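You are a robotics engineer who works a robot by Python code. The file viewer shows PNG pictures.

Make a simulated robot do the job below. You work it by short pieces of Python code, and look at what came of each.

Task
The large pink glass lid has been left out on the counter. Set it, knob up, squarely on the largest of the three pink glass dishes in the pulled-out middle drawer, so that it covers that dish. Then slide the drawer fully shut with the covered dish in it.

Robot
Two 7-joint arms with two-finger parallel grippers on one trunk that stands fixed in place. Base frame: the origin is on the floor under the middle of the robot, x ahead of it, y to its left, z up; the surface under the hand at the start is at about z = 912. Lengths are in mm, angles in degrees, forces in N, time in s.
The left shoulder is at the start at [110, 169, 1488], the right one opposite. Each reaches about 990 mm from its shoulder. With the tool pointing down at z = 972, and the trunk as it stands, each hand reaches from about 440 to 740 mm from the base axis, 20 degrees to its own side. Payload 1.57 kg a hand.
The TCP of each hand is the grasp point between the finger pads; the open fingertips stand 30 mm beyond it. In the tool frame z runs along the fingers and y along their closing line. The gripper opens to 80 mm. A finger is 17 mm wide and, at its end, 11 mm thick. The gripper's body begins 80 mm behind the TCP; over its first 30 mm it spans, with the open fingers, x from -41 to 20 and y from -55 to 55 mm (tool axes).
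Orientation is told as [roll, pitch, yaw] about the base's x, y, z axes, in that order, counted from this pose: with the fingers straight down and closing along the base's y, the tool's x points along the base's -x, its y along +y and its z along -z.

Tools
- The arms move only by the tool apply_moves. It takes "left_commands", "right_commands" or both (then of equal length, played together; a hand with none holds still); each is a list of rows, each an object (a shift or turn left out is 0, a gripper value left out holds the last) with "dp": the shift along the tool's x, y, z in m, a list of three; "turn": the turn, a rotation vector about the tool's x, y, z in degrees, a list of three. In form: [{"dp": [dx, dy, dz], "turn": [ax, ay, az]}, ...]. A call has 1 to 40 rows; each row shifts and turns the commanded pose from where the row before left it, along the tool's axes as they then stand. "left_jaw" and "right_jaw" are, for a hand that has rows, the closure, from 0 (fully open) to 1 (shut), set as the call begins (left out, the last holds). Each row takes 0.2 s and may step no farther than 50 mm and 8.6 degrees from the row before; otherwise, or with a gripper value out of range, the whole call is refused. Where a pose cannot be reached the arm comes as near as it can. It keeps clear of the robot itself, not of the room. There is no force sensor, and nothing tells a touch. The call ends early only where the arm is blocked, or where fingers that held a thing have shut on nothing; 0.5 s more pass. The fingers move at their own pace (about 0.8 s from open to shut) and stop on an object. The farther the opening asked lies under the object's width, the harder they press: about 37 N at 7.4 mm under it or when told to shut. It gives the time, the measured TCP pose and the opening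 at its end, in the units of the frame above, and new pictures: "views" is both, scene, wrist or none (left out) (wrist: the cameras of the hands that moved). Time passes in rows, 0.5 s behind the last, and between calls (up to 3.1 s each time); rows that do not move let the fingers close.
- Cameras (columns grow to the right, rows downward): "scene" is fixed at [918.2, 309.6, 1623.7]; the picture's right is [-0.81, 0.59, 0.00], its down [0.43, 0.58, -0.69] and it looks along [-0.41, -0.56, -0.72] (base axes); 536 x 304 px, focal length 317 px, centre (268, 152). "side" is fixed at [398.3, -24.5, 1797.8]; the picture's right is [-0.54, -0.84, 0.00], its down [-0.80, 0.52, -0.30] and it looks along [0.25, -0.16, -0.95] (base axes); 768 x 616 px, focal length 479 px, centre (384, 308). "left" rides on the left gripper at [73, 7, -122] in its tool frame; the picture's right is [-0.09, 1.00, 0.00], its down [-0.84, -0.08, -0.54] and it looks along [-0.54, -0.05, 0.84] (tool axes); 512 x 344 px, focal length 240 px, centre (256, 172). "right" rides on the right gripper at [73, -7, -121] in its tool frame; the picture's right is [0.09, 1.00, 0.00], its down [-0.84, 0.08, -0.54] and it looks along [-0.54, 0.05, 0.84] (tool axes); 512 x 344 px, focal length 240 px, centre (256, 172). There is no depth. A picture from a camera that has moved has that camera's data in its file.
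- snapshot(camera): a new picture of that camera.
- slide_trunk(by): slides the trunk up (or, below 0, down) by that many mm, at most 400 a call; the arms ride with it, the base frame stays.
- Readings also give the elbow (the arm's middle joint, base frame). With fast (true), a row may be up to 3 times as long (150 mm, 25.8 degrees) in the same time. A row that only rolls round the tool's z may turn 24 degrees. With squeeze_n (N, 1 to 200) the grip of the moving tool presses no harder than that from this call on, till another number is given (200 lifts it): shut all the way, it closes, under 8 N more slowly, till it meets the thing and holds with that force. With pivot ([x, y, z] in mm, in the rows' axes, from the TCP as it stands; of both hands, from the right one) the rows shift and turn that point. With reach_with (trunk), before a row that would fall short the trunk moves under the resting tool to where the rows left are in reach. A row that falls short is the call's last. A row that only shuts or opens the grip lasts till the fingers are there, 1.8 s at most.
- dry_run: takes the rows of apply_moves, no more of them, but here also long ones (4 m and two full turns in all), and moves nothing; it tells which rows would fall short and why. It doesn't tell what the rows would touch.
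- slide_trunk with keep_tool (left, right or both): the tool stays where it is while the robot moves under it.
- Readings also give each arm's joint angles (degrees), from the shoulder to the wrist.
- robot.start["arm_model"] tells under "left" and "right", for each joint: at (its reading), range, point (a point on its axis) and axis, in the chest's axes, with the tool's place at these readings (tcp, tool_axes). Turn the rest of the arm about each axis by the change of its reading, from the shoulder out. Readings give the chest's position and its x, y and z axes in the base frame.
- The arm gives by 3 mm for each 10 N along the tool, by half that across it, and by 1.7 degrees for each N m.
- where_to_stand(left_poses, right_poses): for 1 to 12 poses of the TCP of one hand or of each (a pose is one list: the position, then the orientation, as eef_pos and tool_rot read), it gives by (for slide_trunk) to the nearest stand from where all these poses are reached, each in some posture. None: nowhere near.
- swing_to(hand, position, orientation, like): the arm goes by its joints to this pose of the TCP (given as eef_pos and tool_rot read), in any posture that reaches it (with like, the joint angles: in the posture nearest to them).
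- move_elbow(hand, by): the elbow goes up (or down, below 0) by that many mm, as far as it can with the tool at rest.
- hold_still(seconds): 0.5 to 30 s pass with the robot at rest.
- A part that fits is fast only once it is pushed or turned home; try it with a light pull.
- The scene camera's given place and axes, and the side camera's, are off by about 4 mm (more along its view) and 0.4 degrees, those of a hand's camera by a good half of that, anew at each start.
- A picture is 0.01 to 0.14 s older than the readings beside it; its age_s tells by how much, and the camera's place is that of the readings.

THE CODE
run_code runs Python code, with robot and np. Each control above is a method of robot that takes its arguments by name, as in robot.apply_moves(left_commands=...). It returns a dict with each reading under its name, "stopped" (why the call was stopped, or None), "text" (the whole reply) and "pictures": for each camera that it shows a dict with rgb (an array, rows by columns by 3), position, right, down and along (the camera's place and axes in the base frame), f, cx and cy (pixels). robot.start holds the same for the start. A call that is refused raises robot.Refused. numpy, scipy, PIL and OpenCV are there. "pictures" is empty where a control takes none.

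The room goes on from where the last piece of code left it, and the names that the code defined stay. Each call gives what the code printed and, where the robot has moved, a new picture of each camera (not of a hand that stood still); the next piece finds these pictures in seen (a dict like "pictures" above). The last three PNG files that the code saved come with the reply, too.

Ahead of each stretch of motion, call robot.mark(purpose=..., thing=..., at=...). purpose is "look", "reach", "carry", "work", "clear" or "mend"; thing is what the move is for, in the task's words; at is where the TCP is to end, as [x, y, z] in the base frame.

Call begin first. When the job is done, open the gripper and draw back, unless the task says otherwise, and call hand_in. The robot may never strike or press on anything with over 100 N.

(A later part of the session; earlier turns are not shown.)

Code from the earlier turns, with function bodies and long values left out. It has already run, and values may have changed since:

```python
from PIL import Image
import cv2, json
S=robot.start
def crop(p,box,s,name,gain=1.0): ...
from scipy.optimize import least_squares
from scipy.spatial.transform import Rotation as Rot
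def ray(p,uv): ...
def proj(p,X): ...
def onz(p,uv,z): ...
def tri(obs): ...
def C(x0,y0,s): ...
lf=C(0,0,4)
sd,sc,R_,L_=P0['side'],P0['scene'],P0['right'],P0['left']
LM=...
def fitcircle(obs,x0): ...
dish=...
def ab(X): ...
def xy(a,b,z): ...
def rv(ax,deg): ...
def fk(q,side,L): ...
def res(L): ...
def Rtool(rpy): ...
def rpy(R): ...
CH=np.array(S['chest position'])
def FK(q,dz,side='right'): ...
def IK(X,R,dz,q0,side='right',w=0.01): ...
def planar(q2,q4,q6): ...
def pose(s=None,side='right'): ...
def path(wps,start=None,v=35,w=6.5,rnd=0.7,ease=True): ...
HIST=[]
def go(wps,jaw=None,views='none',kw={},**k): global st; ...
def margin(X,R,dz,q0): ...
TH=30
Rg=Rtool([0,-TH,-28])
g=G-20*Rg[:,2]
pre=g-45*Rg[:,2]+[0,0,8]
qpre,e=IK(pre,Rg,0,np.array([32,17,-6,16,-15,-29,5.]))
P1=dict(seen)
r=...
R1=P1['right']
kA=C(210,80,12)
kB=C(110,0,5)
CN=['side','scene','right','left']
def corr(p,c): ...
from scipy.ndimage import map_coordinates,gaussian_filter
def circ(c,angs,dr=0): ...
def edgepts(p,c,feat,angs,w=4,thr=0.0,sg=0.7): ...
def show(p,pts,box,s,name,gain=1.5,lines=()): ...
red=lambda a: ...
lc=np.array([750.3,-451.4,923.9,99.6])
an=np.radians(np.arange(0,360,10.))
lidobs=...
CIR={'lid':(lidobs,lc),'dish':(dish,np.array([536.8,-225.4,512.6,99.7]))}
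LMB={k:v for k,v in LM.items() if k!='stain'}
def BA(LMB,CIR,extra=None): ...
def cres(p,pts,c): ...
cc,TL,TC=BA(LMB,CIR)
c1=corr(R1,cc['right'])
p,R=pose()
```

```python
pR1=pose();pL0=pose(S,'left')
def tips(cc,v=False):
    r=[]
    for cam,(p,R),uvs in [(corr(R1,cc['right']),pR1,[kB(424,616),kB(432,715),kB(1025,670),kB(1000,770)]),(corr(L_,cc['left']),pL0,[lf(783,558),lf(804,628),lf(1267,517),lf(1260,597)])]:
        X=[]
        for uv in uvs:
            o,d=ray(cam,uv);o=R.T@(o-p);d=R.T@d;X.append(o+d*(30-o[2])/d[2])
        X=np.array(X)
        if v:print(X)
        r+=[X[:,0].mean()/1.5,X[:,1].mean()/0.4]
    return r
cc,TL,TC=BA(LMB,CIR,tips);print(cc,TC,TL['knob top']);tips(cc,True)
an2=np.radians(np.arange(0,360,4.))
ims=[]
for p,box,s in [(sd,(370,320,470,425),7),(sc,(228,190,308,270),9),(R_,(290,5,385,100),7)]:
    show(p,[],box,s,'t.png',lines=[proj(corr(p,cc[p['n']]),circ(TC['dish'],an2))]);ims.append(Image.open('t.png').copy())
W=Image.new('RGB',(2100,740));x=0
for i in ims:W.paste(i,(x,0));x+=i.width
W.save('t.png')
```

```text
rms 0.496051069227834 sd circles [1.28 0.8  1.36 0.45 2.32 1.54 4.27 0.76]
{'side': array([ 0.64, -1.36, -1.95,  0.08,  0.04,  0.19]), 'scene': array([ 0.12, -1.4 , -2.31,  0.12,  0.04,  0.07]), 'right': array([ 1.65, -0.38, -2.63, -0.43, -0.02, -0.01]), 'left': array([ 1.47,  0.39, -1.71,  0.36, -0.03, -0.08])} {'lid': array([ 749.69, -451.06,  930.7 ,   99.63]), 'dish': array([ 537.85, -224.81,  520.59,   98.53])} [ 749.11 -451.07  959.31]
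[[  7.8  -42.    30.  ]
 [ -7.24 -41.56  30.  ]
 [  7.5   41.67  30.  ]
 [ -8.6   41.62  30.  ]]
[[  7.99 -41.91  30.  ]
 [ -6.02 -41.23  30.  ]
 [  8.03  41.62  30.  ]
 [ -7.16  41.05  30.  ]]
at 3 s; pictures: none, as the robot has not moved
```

View /workdir/runs/start0/t.png

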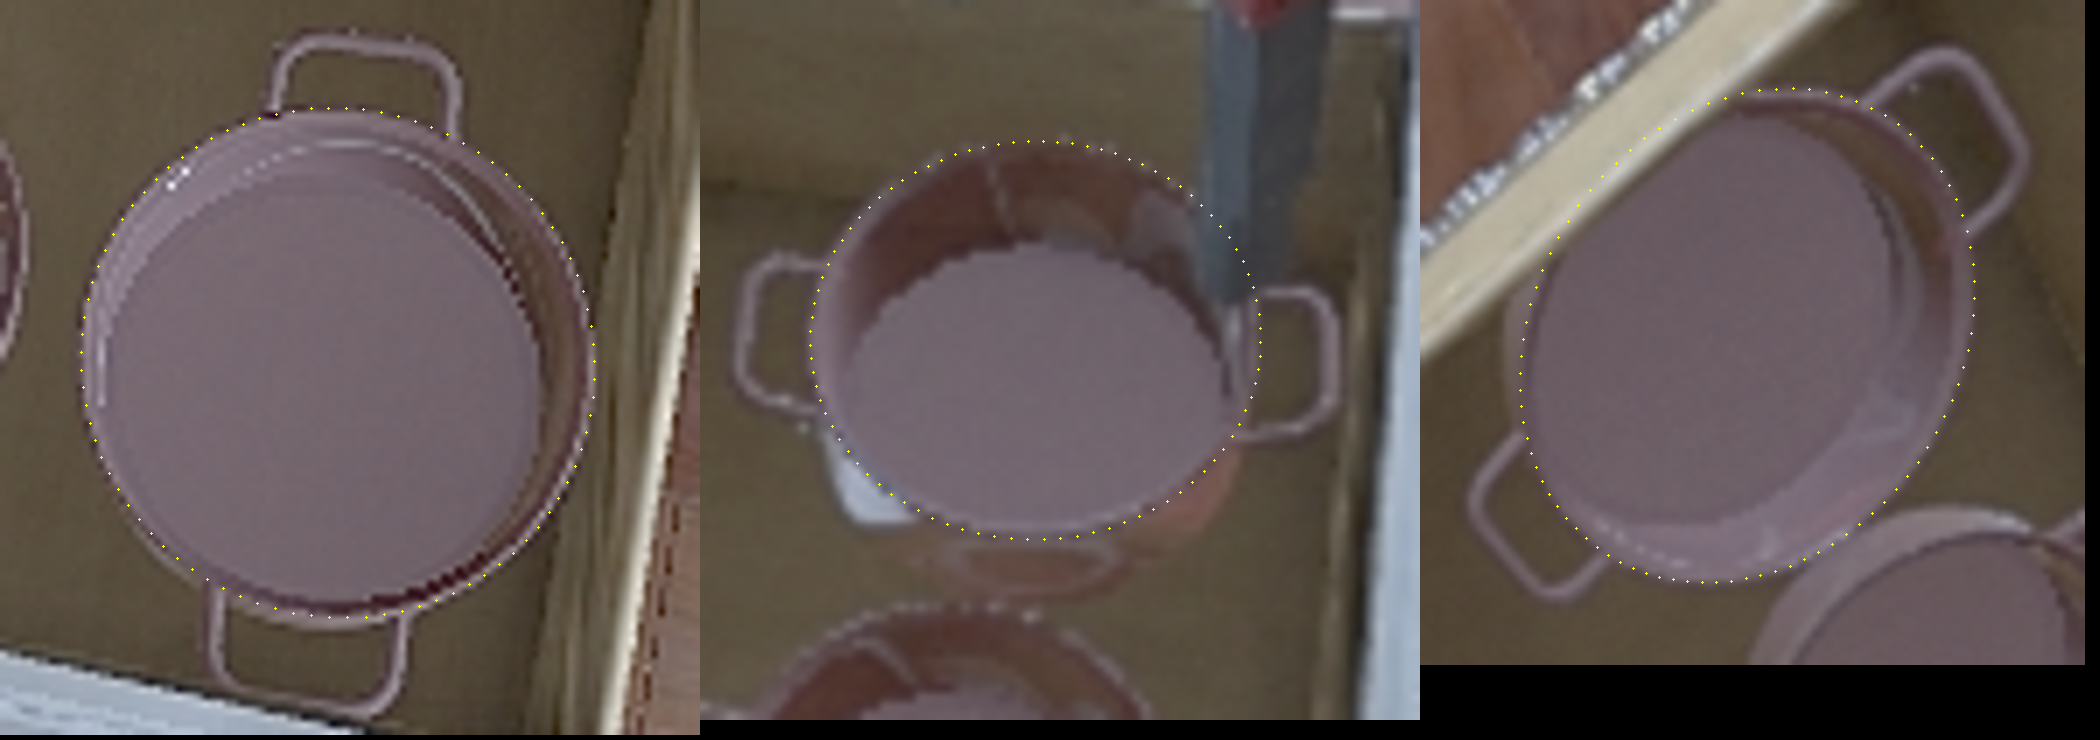

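```python
G=np.array([749.5,-451.1,954.5]);g=G-19*Rg[:,2];print(g)
robot.mark(purpose='reach',thing='knob of the large pink glass lid',at=g.round().tolist())
r=go([(g,Rg)],jaw=0.38,v=22)
```

```text
[ 741.11 -446.64  970.95]
4 rows
time: 5.4
left_eef_pos: [713.1, 44.6, 1172.8]
left_tool_rot: [0.1, 0.2, 0.0]
left_width: 80.2
left_joint angles: [-3.0, 35.3, -5.8, 0.6, 3.2, -36.0, 15.1]
left_elbow: [521.5, 94.2, 1422.9]
right_eef_pos: [737.7, -446.7, 972.7]
right_tool_rot: [0.1, -29.7, -28.1]
right_width: 50.1
right_joint angles: [-4.2, 19.9, 19.0, 8.7, 17.9, -23.3, 1.4]
right_elbow: [449.1, -299.8, 1192.5]
right joints allow a turn about the tool's z of: [180.0, -170.0]
trunk travel left (down, up): [-789.0, 101.0]
chest position: [4.9, -1.9, 1389.7]
chest axes: [[1.0, 0.0, -0.0035], [0.0, 1.0, 0.0008], [0.0035, -0.0008, 1.0]]
at 5 s; pictures: scene, right, side
```

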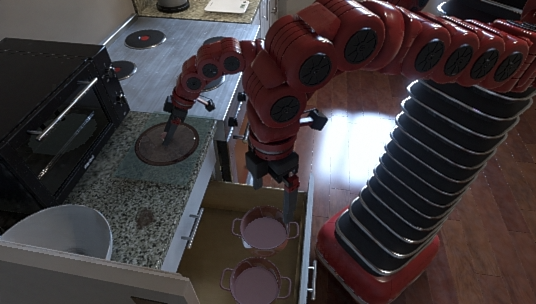

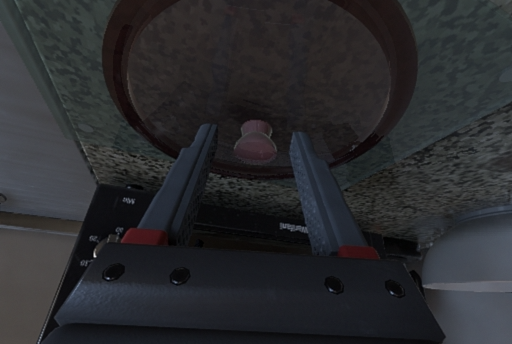

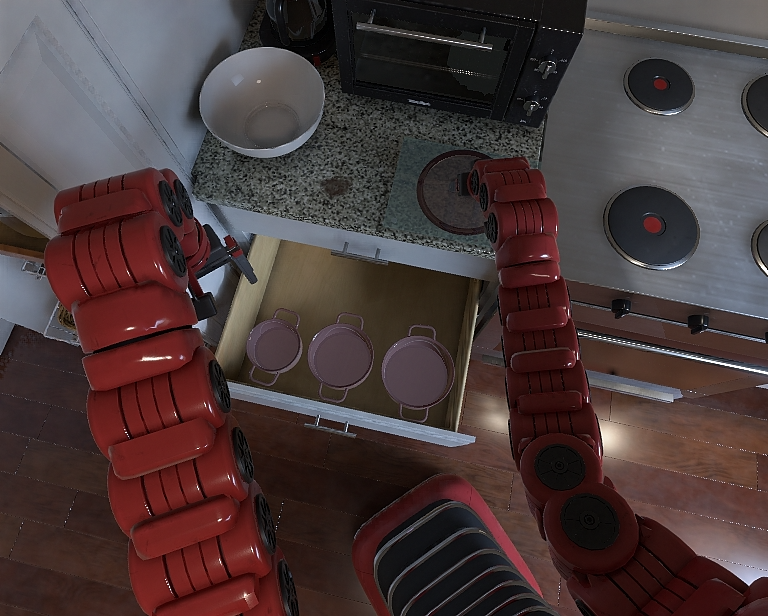

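```python
P2=dict(seen);R2=P2['right'];R2['n']='right';pR2=pose()
c2=corr(R2,cc['right'])
show(R2,[],(190,100,330,190),10,'a.png',1.7,lines=[proj(c2,circ([749.3,-451.1,958.8,14.6],an)),proj(c2,circ([749.5,-451.1,939.8,11.3],an))])
show(R2,[],(90,0,430,200),5,'b.png',1.7,lines=[proj(c2,circ(TC['lid'],an2))])
```

```text
at 5 s; pictures: a.png, b.png
```

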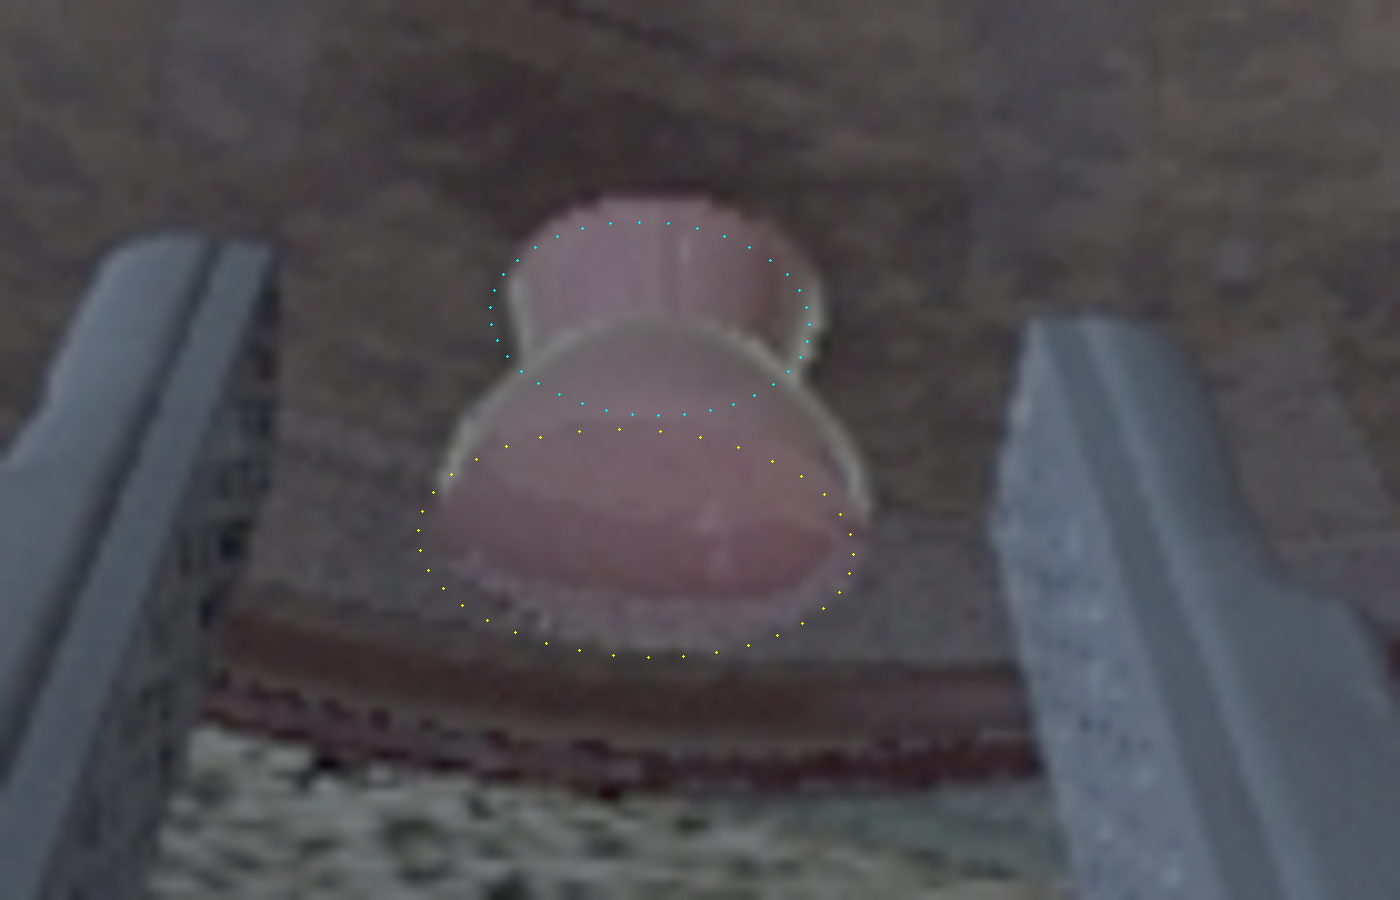

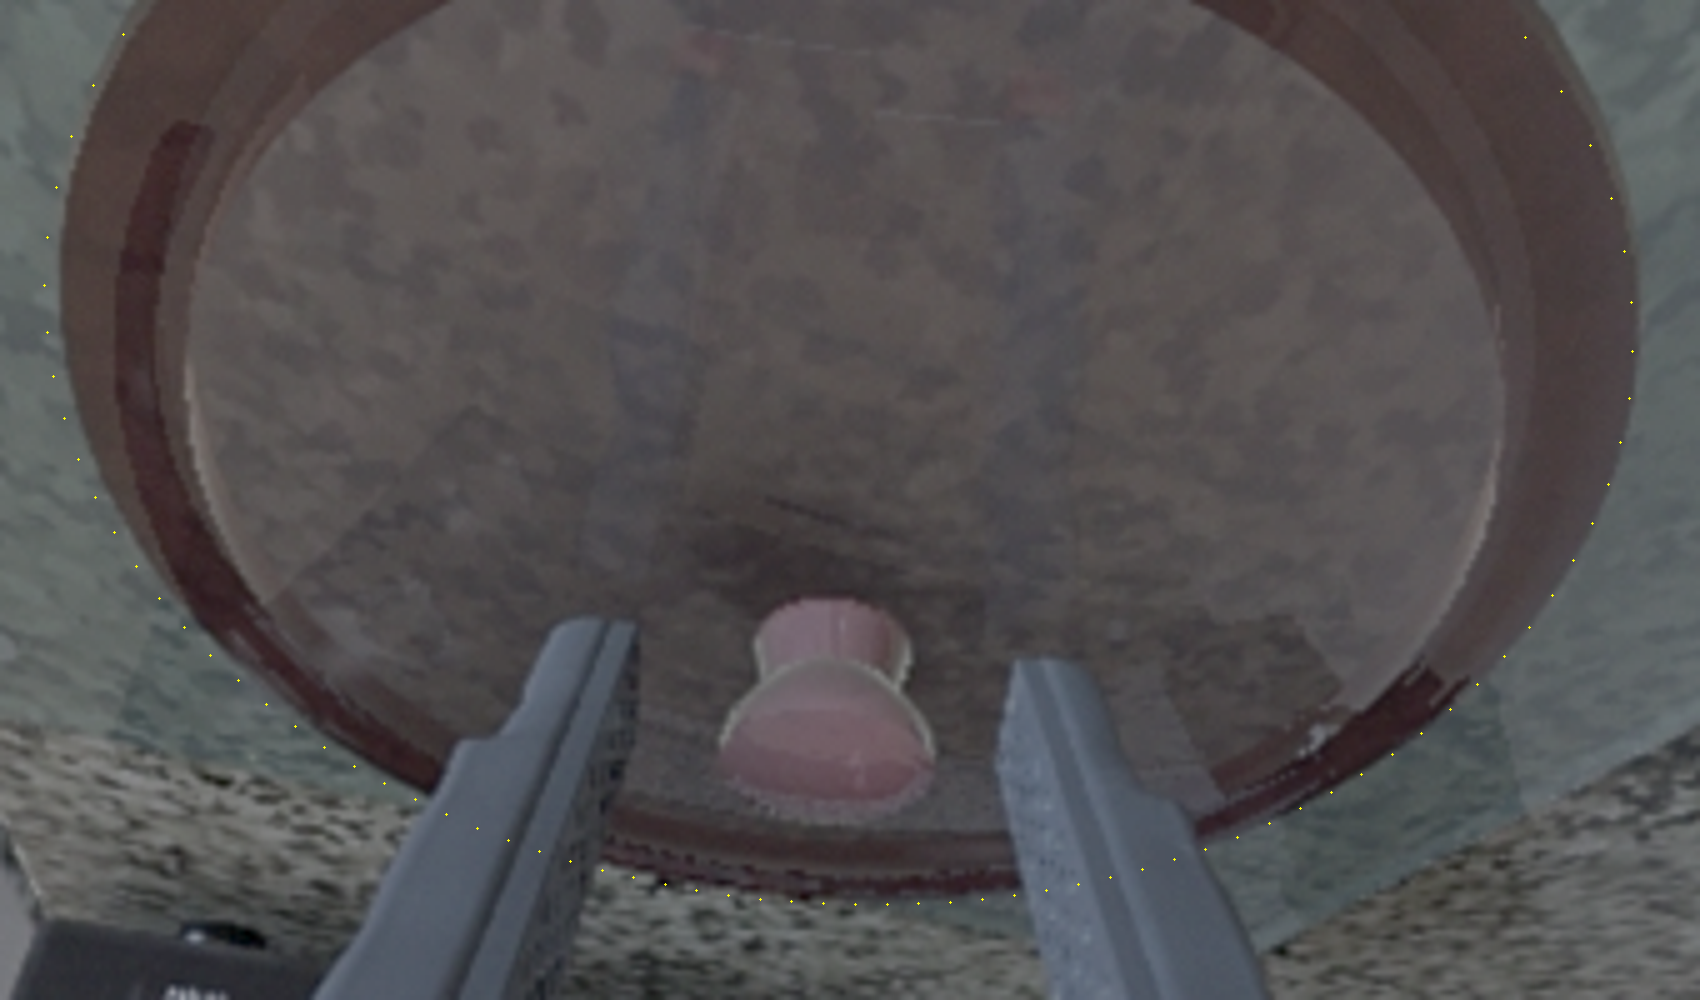

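```python
g=g+[0.2,0.3,-0.5]
r=go([(g,Rg)],jaw=0.52)
r=robot.apply_moves(right_commands=[{'dp':[0,0,0]}],right_jaw=1.0);st=r;print(r['text'])
CMD=(g,Rg)
carry=[(g+[-4,2,38],Rg),(xy(235,600,1005),[0,-TH,-55]),(xy(235,550,930),[0,-TH,-70]),(xy(232,532,790),[0,-TH,-95])]
rows,out=path(carry,start=CMD,v=32,w=6)
print(robot.dry_run(right_commands=rows)['text'])
for p,R in out:print(ab(p+19*R[:,2]),rpy(R))
```

```text
3 rows
time: 6.2
left_eef_pos: [713.2, 44.6, 1172.7]
left_tool_rot: [0.1, 0.2, 0.0]
left_width: 80.2
left_joint angles: [-3.0, 35.3, -5.8, 0.6, 3.2, -36.0, 15.1]
left_elbow: [521.5, 94.2, 1422.9]
right_eef_pos: [741.0, -445.4, 970.6]
right_tool_rot: [0.0, -30.0, -27.9]
right_width: 37.8
right_joint angles: [-4.2, 20.1, 18.8, 8.3, 17.3, -22.8, 1.1]
right_elbow: [450.8, -300.6, 1191.7]
right joints allow a turn about the tool's z of: [180.0, -170.0]
trunk travel left (down, up): [-789.0, 101.0]
chest position: [5.0, -1.9, 1389.7]
chest axes: [[1.0, 0.0, -0.0036], [0.0, 1.0, 0.0008], [0.0036, -0.0008, 1.0]]
time: 6.7
left_eef_pos: [713.2, 44.8, 1172.8]
left_tool_rot: [0.1, 0.2, 0.0]
left_width: 80.2
left_joint angles: [-3.0, 35.3, -5.8, 0.6, 3.2, -36.0, 15.1]
left_elbow: [521.5, 94.2, 1422.9]
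right_eef_pos: [741.0, -446.1, 969.8]
right_tool_rot: [0.0, -29.9, -27.8]
right_width: 28.3
right_joint angles: [-4.1, 20.2, 18.7, 8.2, 17.2, -22.7, 0.9]
right_elbow: [451.7, -298.3, 1193.6]
right joints allow a turn about the tool's z of: [180.0, -170.0]
trunk travel left (down, up): [-789.0, 101.0]
chest position: [4.9, -1.7, 1389.7]
chest axes: [[1.0, 0.0, -0.0035], [0.0, 1.0, 0.0007], [0.0035, -0.0007, 1.0]]
every row is in reach
[211.35 848.88 954.  ] [ -0. -30. -28.]
[210.95 847.66 964.91] [ -0. -30. -28.]
[211.1  838.79 980.05] [ -0.   -30.   -28.83]
[212.7  817.56 990.84] [ -0.   -30.   -31.13]
[215.7  787.17 991.15] [ -0.   -30.   -34.62]
[218.8  756.08 990.7 ] [  0.   -30.   -38.19]
[221.89 724.95 990.24] [  0.   -30.   -41.77]
[224.98 693.78 989.78] [ -0.   -30.   -45.34]
[228.08 662.58 989.32] [  0.   -30.   -48.91]
[230.97 632.05 987.54] [ -0.   -30.   -52.57]
[232.43 606.45 976.46] [  0.   -30.   -56.83]
[232.26 586.51 954.66] [ -0.   -30.   -61.78]
[231.38 569.88 928.13] [  0.   -30.   -67.03]
[230.26 558.41 899.65] [ -0.   -30.   -72.41]
[228.88 552.26 869.14] [  0.   -30.   -77.93]
[227.47 547.72 838.  ] [ -0.   -30.   -83.49]
[226.11 543.11 806.86] [  0.   -30.   -89.05]
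[225.17 539.75 784.44] [  0.   -30.   -93.05]
[224.72 538.11 773.55] [ -0. -30. -95.]
at 7 s; pictures: scene, right, side
```

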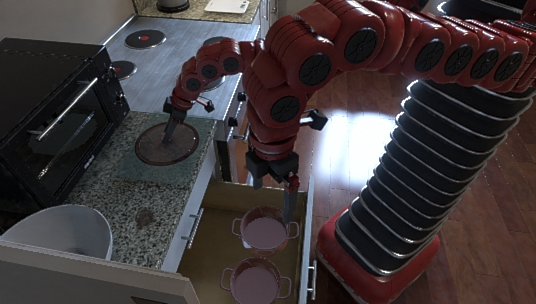

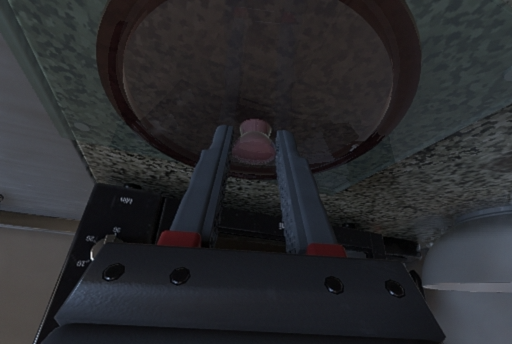

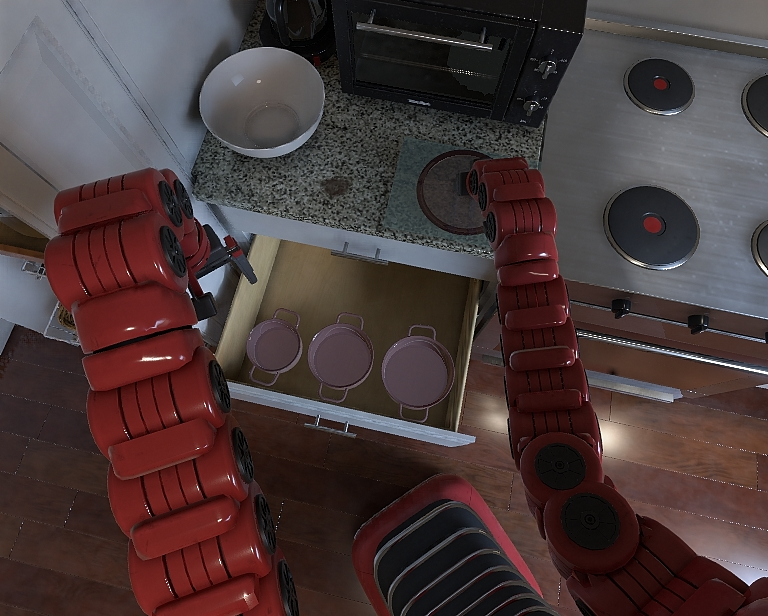

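```python
P3=dict(seen);R3=P3['right'];R3['n']='right';pR3=pose()
def mv(wps,**k):
    global CMD
    r=go(wps,start=CMD,**k);a,b=wps[-1];CMD=(np.array(a,float),b if np.shape(b)==(3,3) else Rtool(b));return r
robot.mark(purpose='carry',thing='large pink glass lid',at=[538,-215,563])
r=mv([(g+[-3,2,25],Rg),(g+[-14,12,42],Rg)],v=16)
```

```text
5 rows
time: 8.9
left_eef_pos: [713.5, 44.3, 1172.4]
left_tool_rot: [0.1, 0.2, 0.0]
left_width: 80.2
left_joint angles: [-0.7, 35.1, -7.3, 0.6, 3.9, -35.7, 16.0]
left_elbow: [517.5, 100.6, 1422.8]
right_eef_pos: [728.4, -433.4, 1011.7]
right_tool_rot: [0.0, -29.8, -27.9]
right_width: 28.2
right_joint angles: [-4.5, 17.9, 20.6, 13.2, 21.6, -27.3, 6.5]
right_elbow: [432.3, -300.6, 1198.1]
right joints allow a turn about the tool's z of: [180.0, -170.0]
trunk travel left (down, up): [-797.0, 93.0]
chest position: [5.8, -1.3, 1396.8]
chest axes: [[1.0, 0.0, -0.0041], [0.0, 1.0, 0.001], [0.0041, -0.001, 1.0]]
at 9 s; pictures: scene, right, side
```

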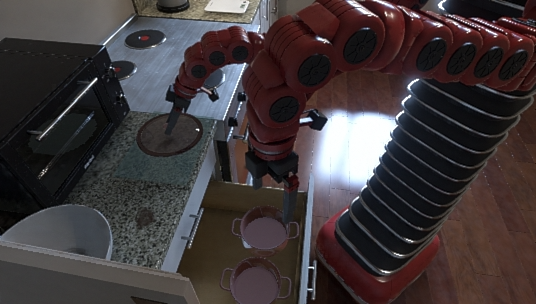

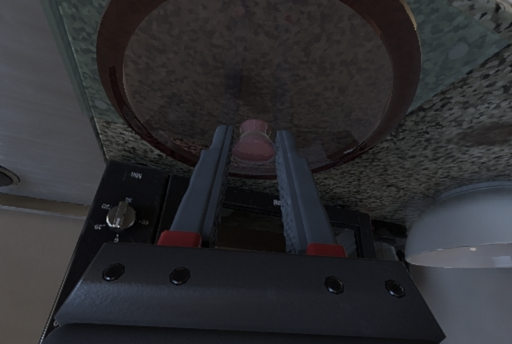

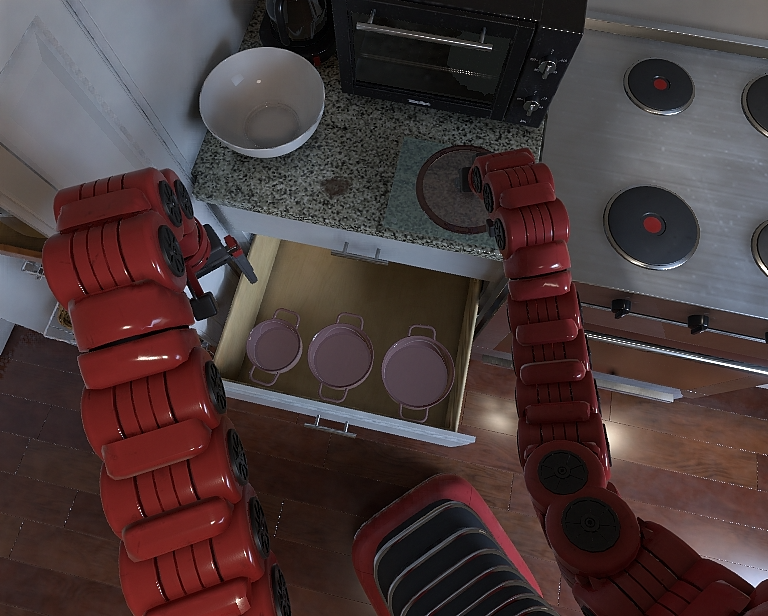

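```python
P4=dict(seen);R4=P4['right'];R4['n']='right';pR4=pose()
carry=[(xy(238,600,1007),[0,-TH,-55]),(xy(242,545,940),[0,-TH,-72]),(xy(243,533,850),[0,-TH,-92])]
rows,out=path(carry,start=CMD,v=32,w=6)
d=robot.dry_run(right_commands=rows)['text'];print(d)
if d.startswith('every'): r=mv(carry,v=32,w=6)
```

```text
every row is in reach
16 rows
time: 13.3
left_eef_pos: [713.0, 44.9, 1173.6]
left_tool_rot: [0.1, 0.2, 0.0]
left_width: 80.2
left_joint angles: [-0.7, 35.0, -7.3, 0.6, 3.8, -35.7, 15.9]
left_elbow: [519.2, 100.7, 1422.3]
right_eef_pos: [548.5, -203.2, 850.0]
right_tool_rot: [0.4, -29.8, -91.8]
right_width: 28.2
right_joint angles: [-51.7, 6.3, 28.3, 16.0, 25.5, -36.0, 116.7]
right_elbow: [373.8, -150.1, 1105.0]
right joints allow a turn about the tool's z of: [60.0, -280.0]
trunk travel left (down, up): [-797.0, 93.0]
chest position: [4.8, -1.0, 1398.2]
chest axes: [[1.0, 0.0, -0.0036], [0.0, 1.0, 0.0003], [0.0036, -0.0003, 1.0]]
at 13 s; pictures: scene, right, side
```

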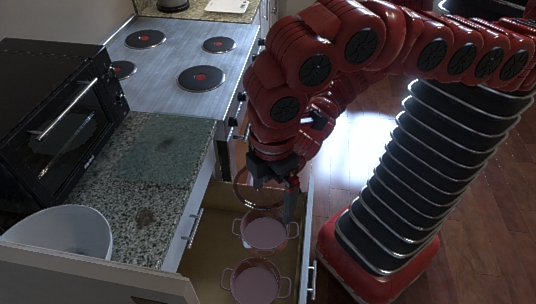

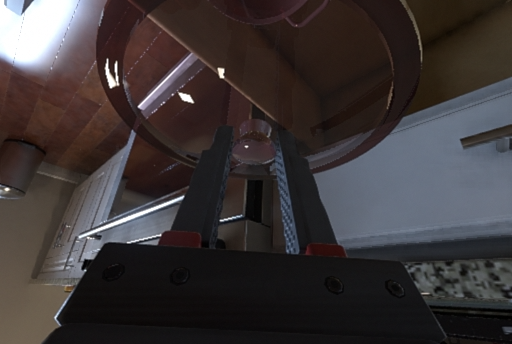

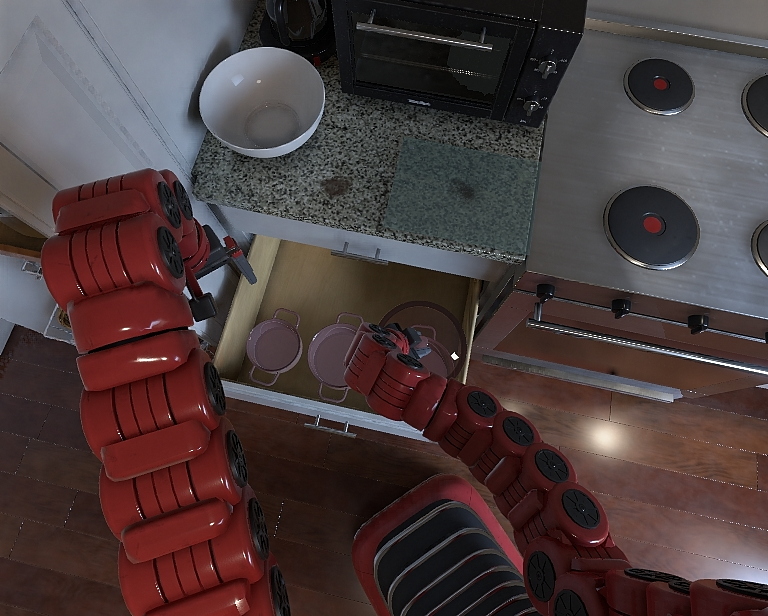

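```python
P5=dict(seen);R5=P5['right'];R5['n']='right';pR5=pose()
print(np.array([ab(x) for x in FK(st['right_joint angles'],st['chest position'][2]-CH[2]-210)[0]]))
r=robot.slide_trunk(by=-210);st=r;print(r['text'])
```

```text
[[ -39.53  201.37 1270.72]
 [ -39.49  201.32 1185.58]
 [ -33.19  200.56 1128.37]
 [ -20.69  199.06 1072.2 ]
 [  -2.15  196.85 1017.78]
 [  17.4   222.07  969.72]
 [  32.83  267.42  940.48]
 [  63.2   310.73  916.6 ]
 [ 105.62  347.11  900.93]
 [ 156.81  373.72  894.69]
 [ 212.44  388.42  898.33]
 [ 265.04  402.32  901.77]
 [ 307.95  429.44  874.55]
 [ 321.81  458.64  826.87]
 [ 300.46  479.59  774.85]]
time: 16.6
left_eef_pos: [713.7, 45.3, 963.4]
left_tool_rot: [0.1, 0.2, 0.0]
left_width: 80.2
left_joint angles: [-1.5, 35.2, -6.7, 0.5, 3.7, -35.6, 15.5]
left_elbow: [521.8, 98.9, 1214.2]
right_eef_pos: [547.9, -204.0, 642.0]
right_tool_rot: [0.1, -29.8, -91.8]
right_width: 28.2
right_joint angles: [-52.5, 6.3, 28.8, 15.7, 26.5, -36.0, 116.7]
right_elbow: [368.5, -154.7, 896.8]
trunk travel left (down, up): [-587.0, 303.0]
chest position: [3.0, -1.1, 1186.6]
chest axes: [[1.0, 0.0, -0.0035], [0.0, 1.0, 0.0003], [0.0035, -0.0003, 1.0]]
at 17 s; pictures: scene, right, left, side
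```

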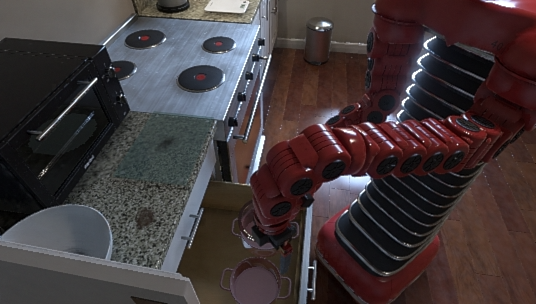

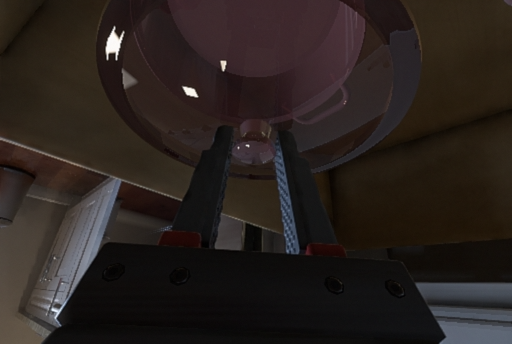

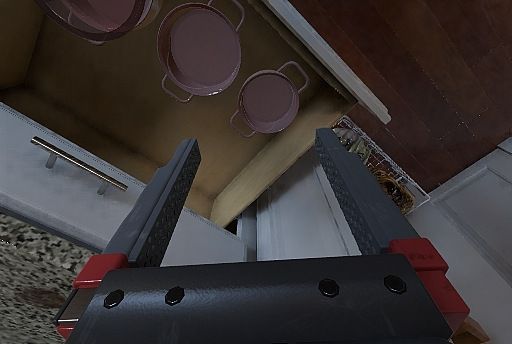

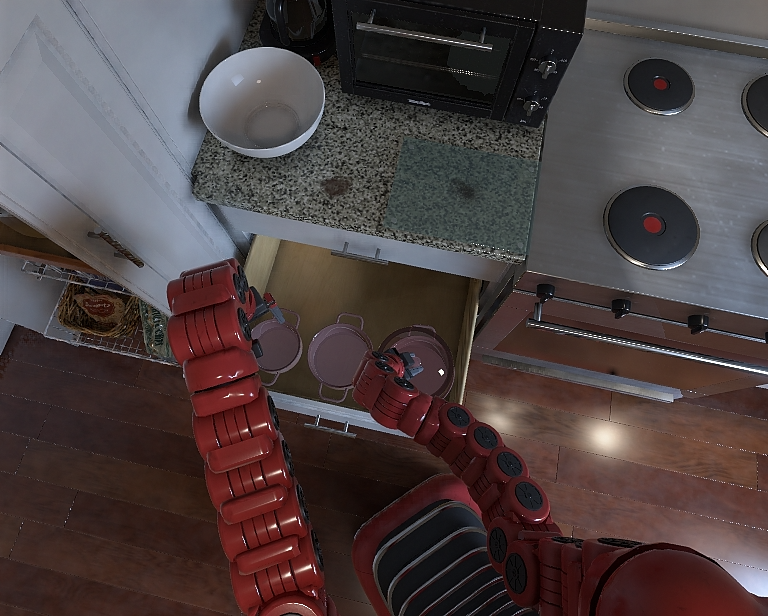

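```python
P6=dict(seen);R6=P6['right'];R6['n']='right';pR6=pose();L6=P6['left'];L6['n']='left'
c6=corr(R6,cc['right'])
show(R6,[],(90,0,430,200),5,'a.png',2.0,lines=[proj(c6,circ(TC['dish'],an2))])
show(R3,[],(90,0,430,200),5,'b.png',1.8,lines=[proj(corr(R3,cc['right']),circ(TC['lid'],an2))])
show(L6,[],(20,0,320,150),5,'c.png',1.9,lines=[proj(corr(L6,cc['left']),circ(TC['dish'],an2))])
```

```text
at 17 s; pictures: a.png, b.png, c.png
```

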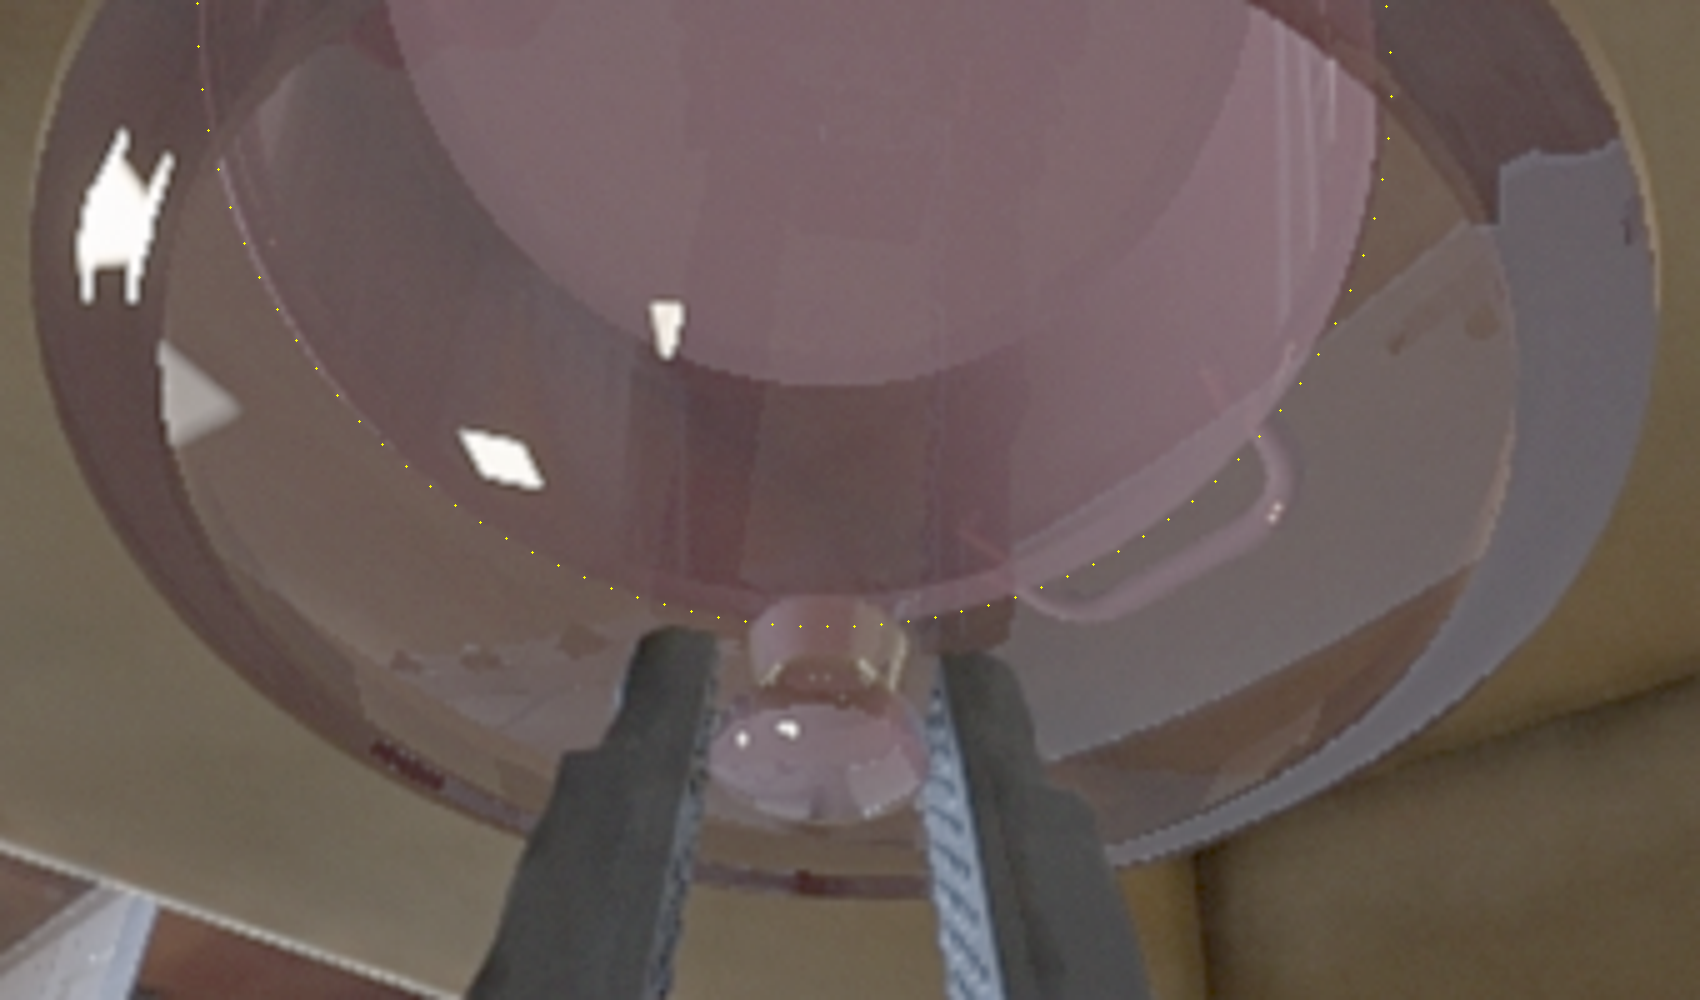

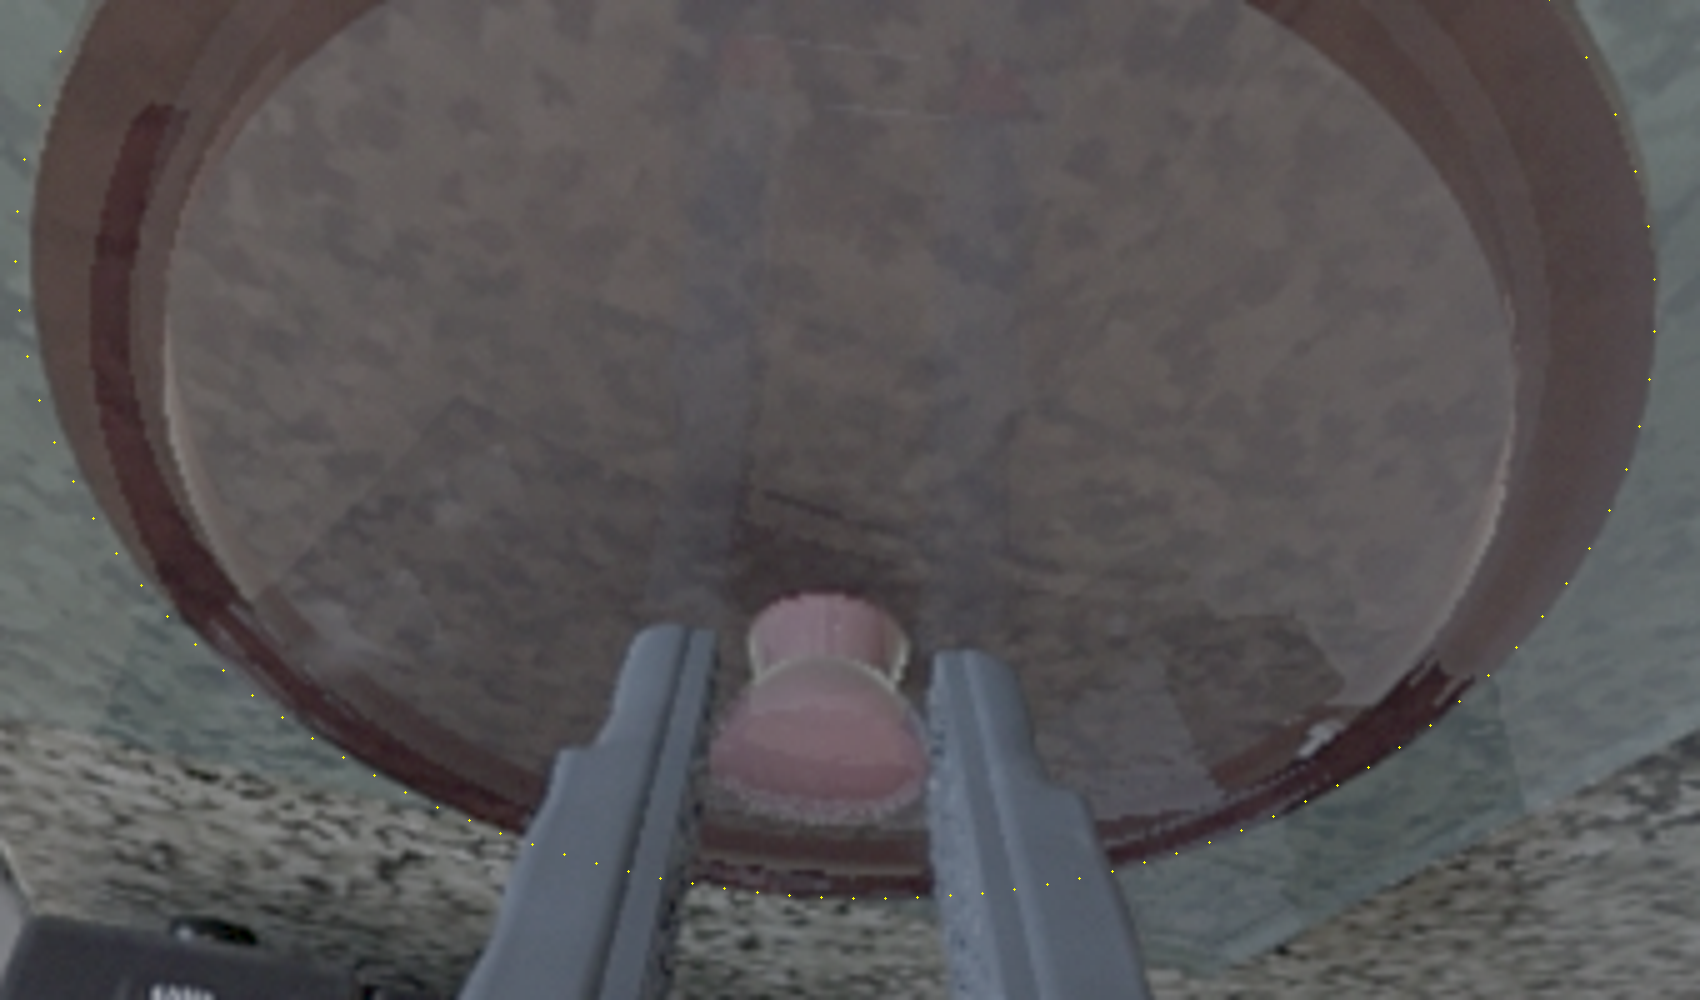

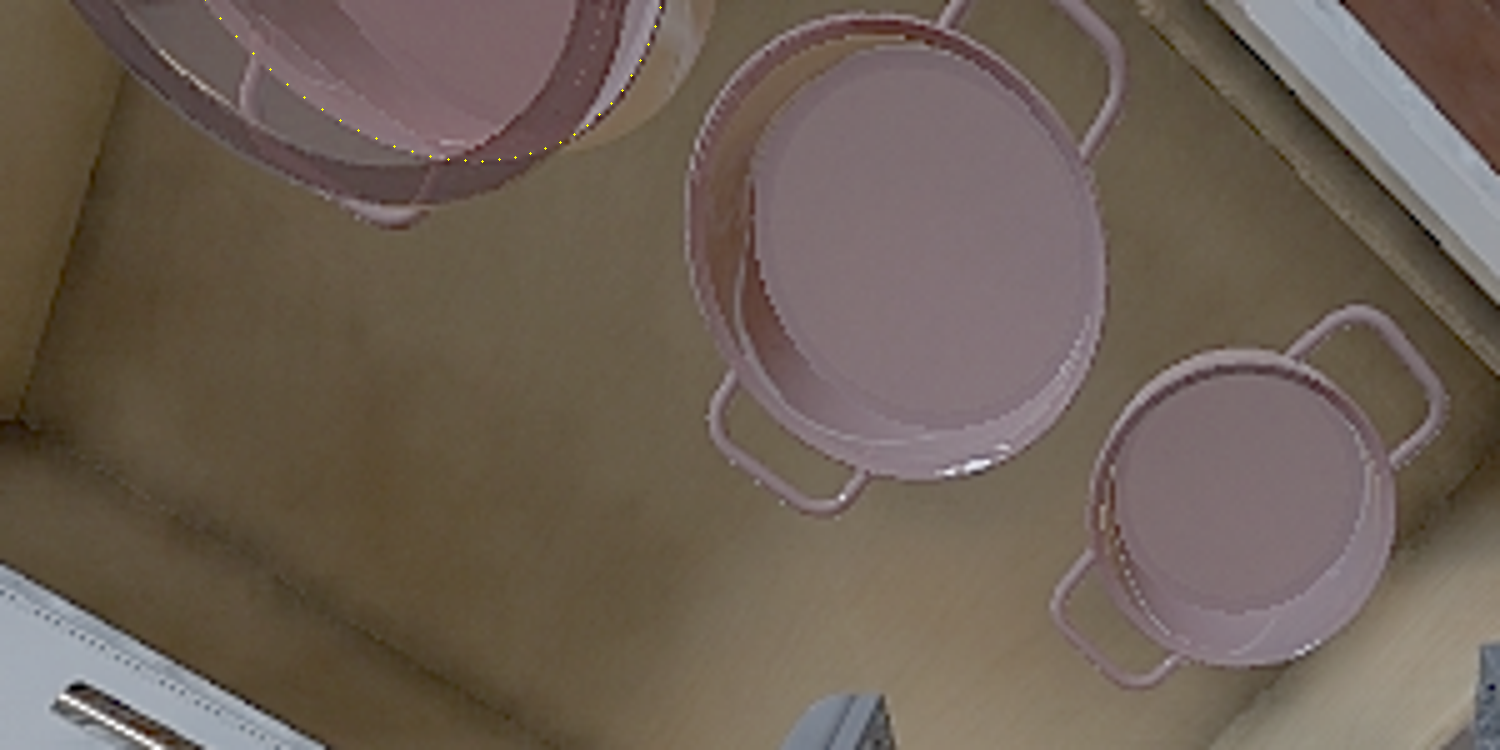

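```python
w5=C(90,0,5);l5=C(20,0,5)
pink=lambda a:a[...,2]-a[...,1]
d6=edgepts(c6,TC['dish'],pink,an2,5,0.5,1.0)
d6=[u for u in d6 if not(235<u[0]<275) and u[1]>22]
lid_t=pR3[1].T@(TC['lid'][:3]-pR3[0])
l6c=np.r_[pR6[0]+pR6[1]@lid_t,99.6]
l6=edgepts(c6,l6c,pink,an2,6,0.5,1.0);l6=[u for u in l6 if not(190<u[0]<320)]
show(R6,d6+l6,(90,0,430,200),5,'a.png',2.0)
l2=edgepts(c2,TC['lid'],red,an2,6,0.5,1.0);l2=[u for u in l2 if not(170<u[0]<215 or 288<u[0]<335)]
l3=edgepts(corr(R3,cc['right']),TC['lid'],red,an2,6,0.5,1.0);l3=[u for u in l3 if not(190<u[0]<232 or 272<u[0]<320)]
show(R3,l3,(90,0,430,200),4,'b.png',2.0)
CIR={'lid':(lidobs+[(R2,l2)],TC['lid']),'dish':(dish+[(R6,d6),(L6,[l5(*q) for q in [(208,3),(262,60),(340,118),(420,152),(600,118),(640,62),(662,5)]])],TC['dish'])}
LMB['top handle R end']=LM['top handle R end']+[(L6,l5(62,698))]
LMB['med far handle']=LM['med far handle']+[(L6,l5(758,480))]
LMB['sm far handle']=LM['sm far handle']+[(L6,l5(1088,655))]
LMB['sm near handle']=LM['sm near handle']+[(L6,l5(1412,350))]
LMB['big far handle']=LM['big far handle']+[(R6,w5(1190,570))]
cc,TL,TC=BA(LMB,CIR,tips);print(cc,TC,TL['knob top'])
def fit1(p,pts,c0,fix={}):
    def f(x):
        return np.r_[cres(p,pts,x),[(x[k]-v)*100 for k,v in fix.items()]]
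    s=least_squares(f,c0,loss='soft_l1');return s.x,np.std(s.fun)
c6=corr(R6,cc['right']);c3=corr(R3,cc['right'])
print('lid3',fit1(c3,l3,TC['lid'],{3:TC['lid'][3]}),pR3[0])
print('lid6',fit1(c6,l6,l6c,{3:TC['lid'][3]}),pR6[0])
for rr in (97,98,99,99.6):print('dish6',fit1(c6,d6,np.r_[TC['dish'][:3],rr],{3:rr}))
```

```text
rms 0.579567385529083 sd circles [0.72 0.54 1.16 0.4  0.56 1.08 1.4  0.52]
{'side': array([ 0.2 , -0.94, -2.08,  0.07,  0.05,  0.12]), 'scene': array([ 0.17, -0.72, -2.34,  0.14,  0.04, -0.02]), 'right': array([ 1.26,  0.17, -2.98, -0.35,  0.06,  0.  ]), 'left': array([ 1.27,  0.25, -2.36,  0.39,  0.04, -0.08])} {'lid': array([ 750.01, -450.44,  929.92,   99.86]), 'dish': array([ 537.04, -224.3 ,  519.99,   98.6 ])} [ 749.21 -451.06  959.39]
lid3 (array([ 750.66, -450.42,  930.21,   99.86]), np.float64(0.5312572375529991)) [ 741.  -446.1  969.8]
lid6 (array([ 547.58, -214.7 ,  600.16,   99.86]), np.float64(0.4381029109150124)) [ 547.9 -204.   642. ]
dish6 (array([ 537.15, -222.47,  522.84,   97.  ]), np.float64(0.30822502776209204))
dish6 (array([ 537.07, -223.96,  520.89,   98.  ]), np.float64(0.3082250273091205))
dish6 (array([ 536.98, -225.45,  518.94,   99.  ]), np.float64(0.3082250270665375))
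dish6 (array([ 536.93, -226.35,  517.78,   99.6 ]), np.float64(0.30822502731090595))
at 17 s; pictures: a.png, b.png
```

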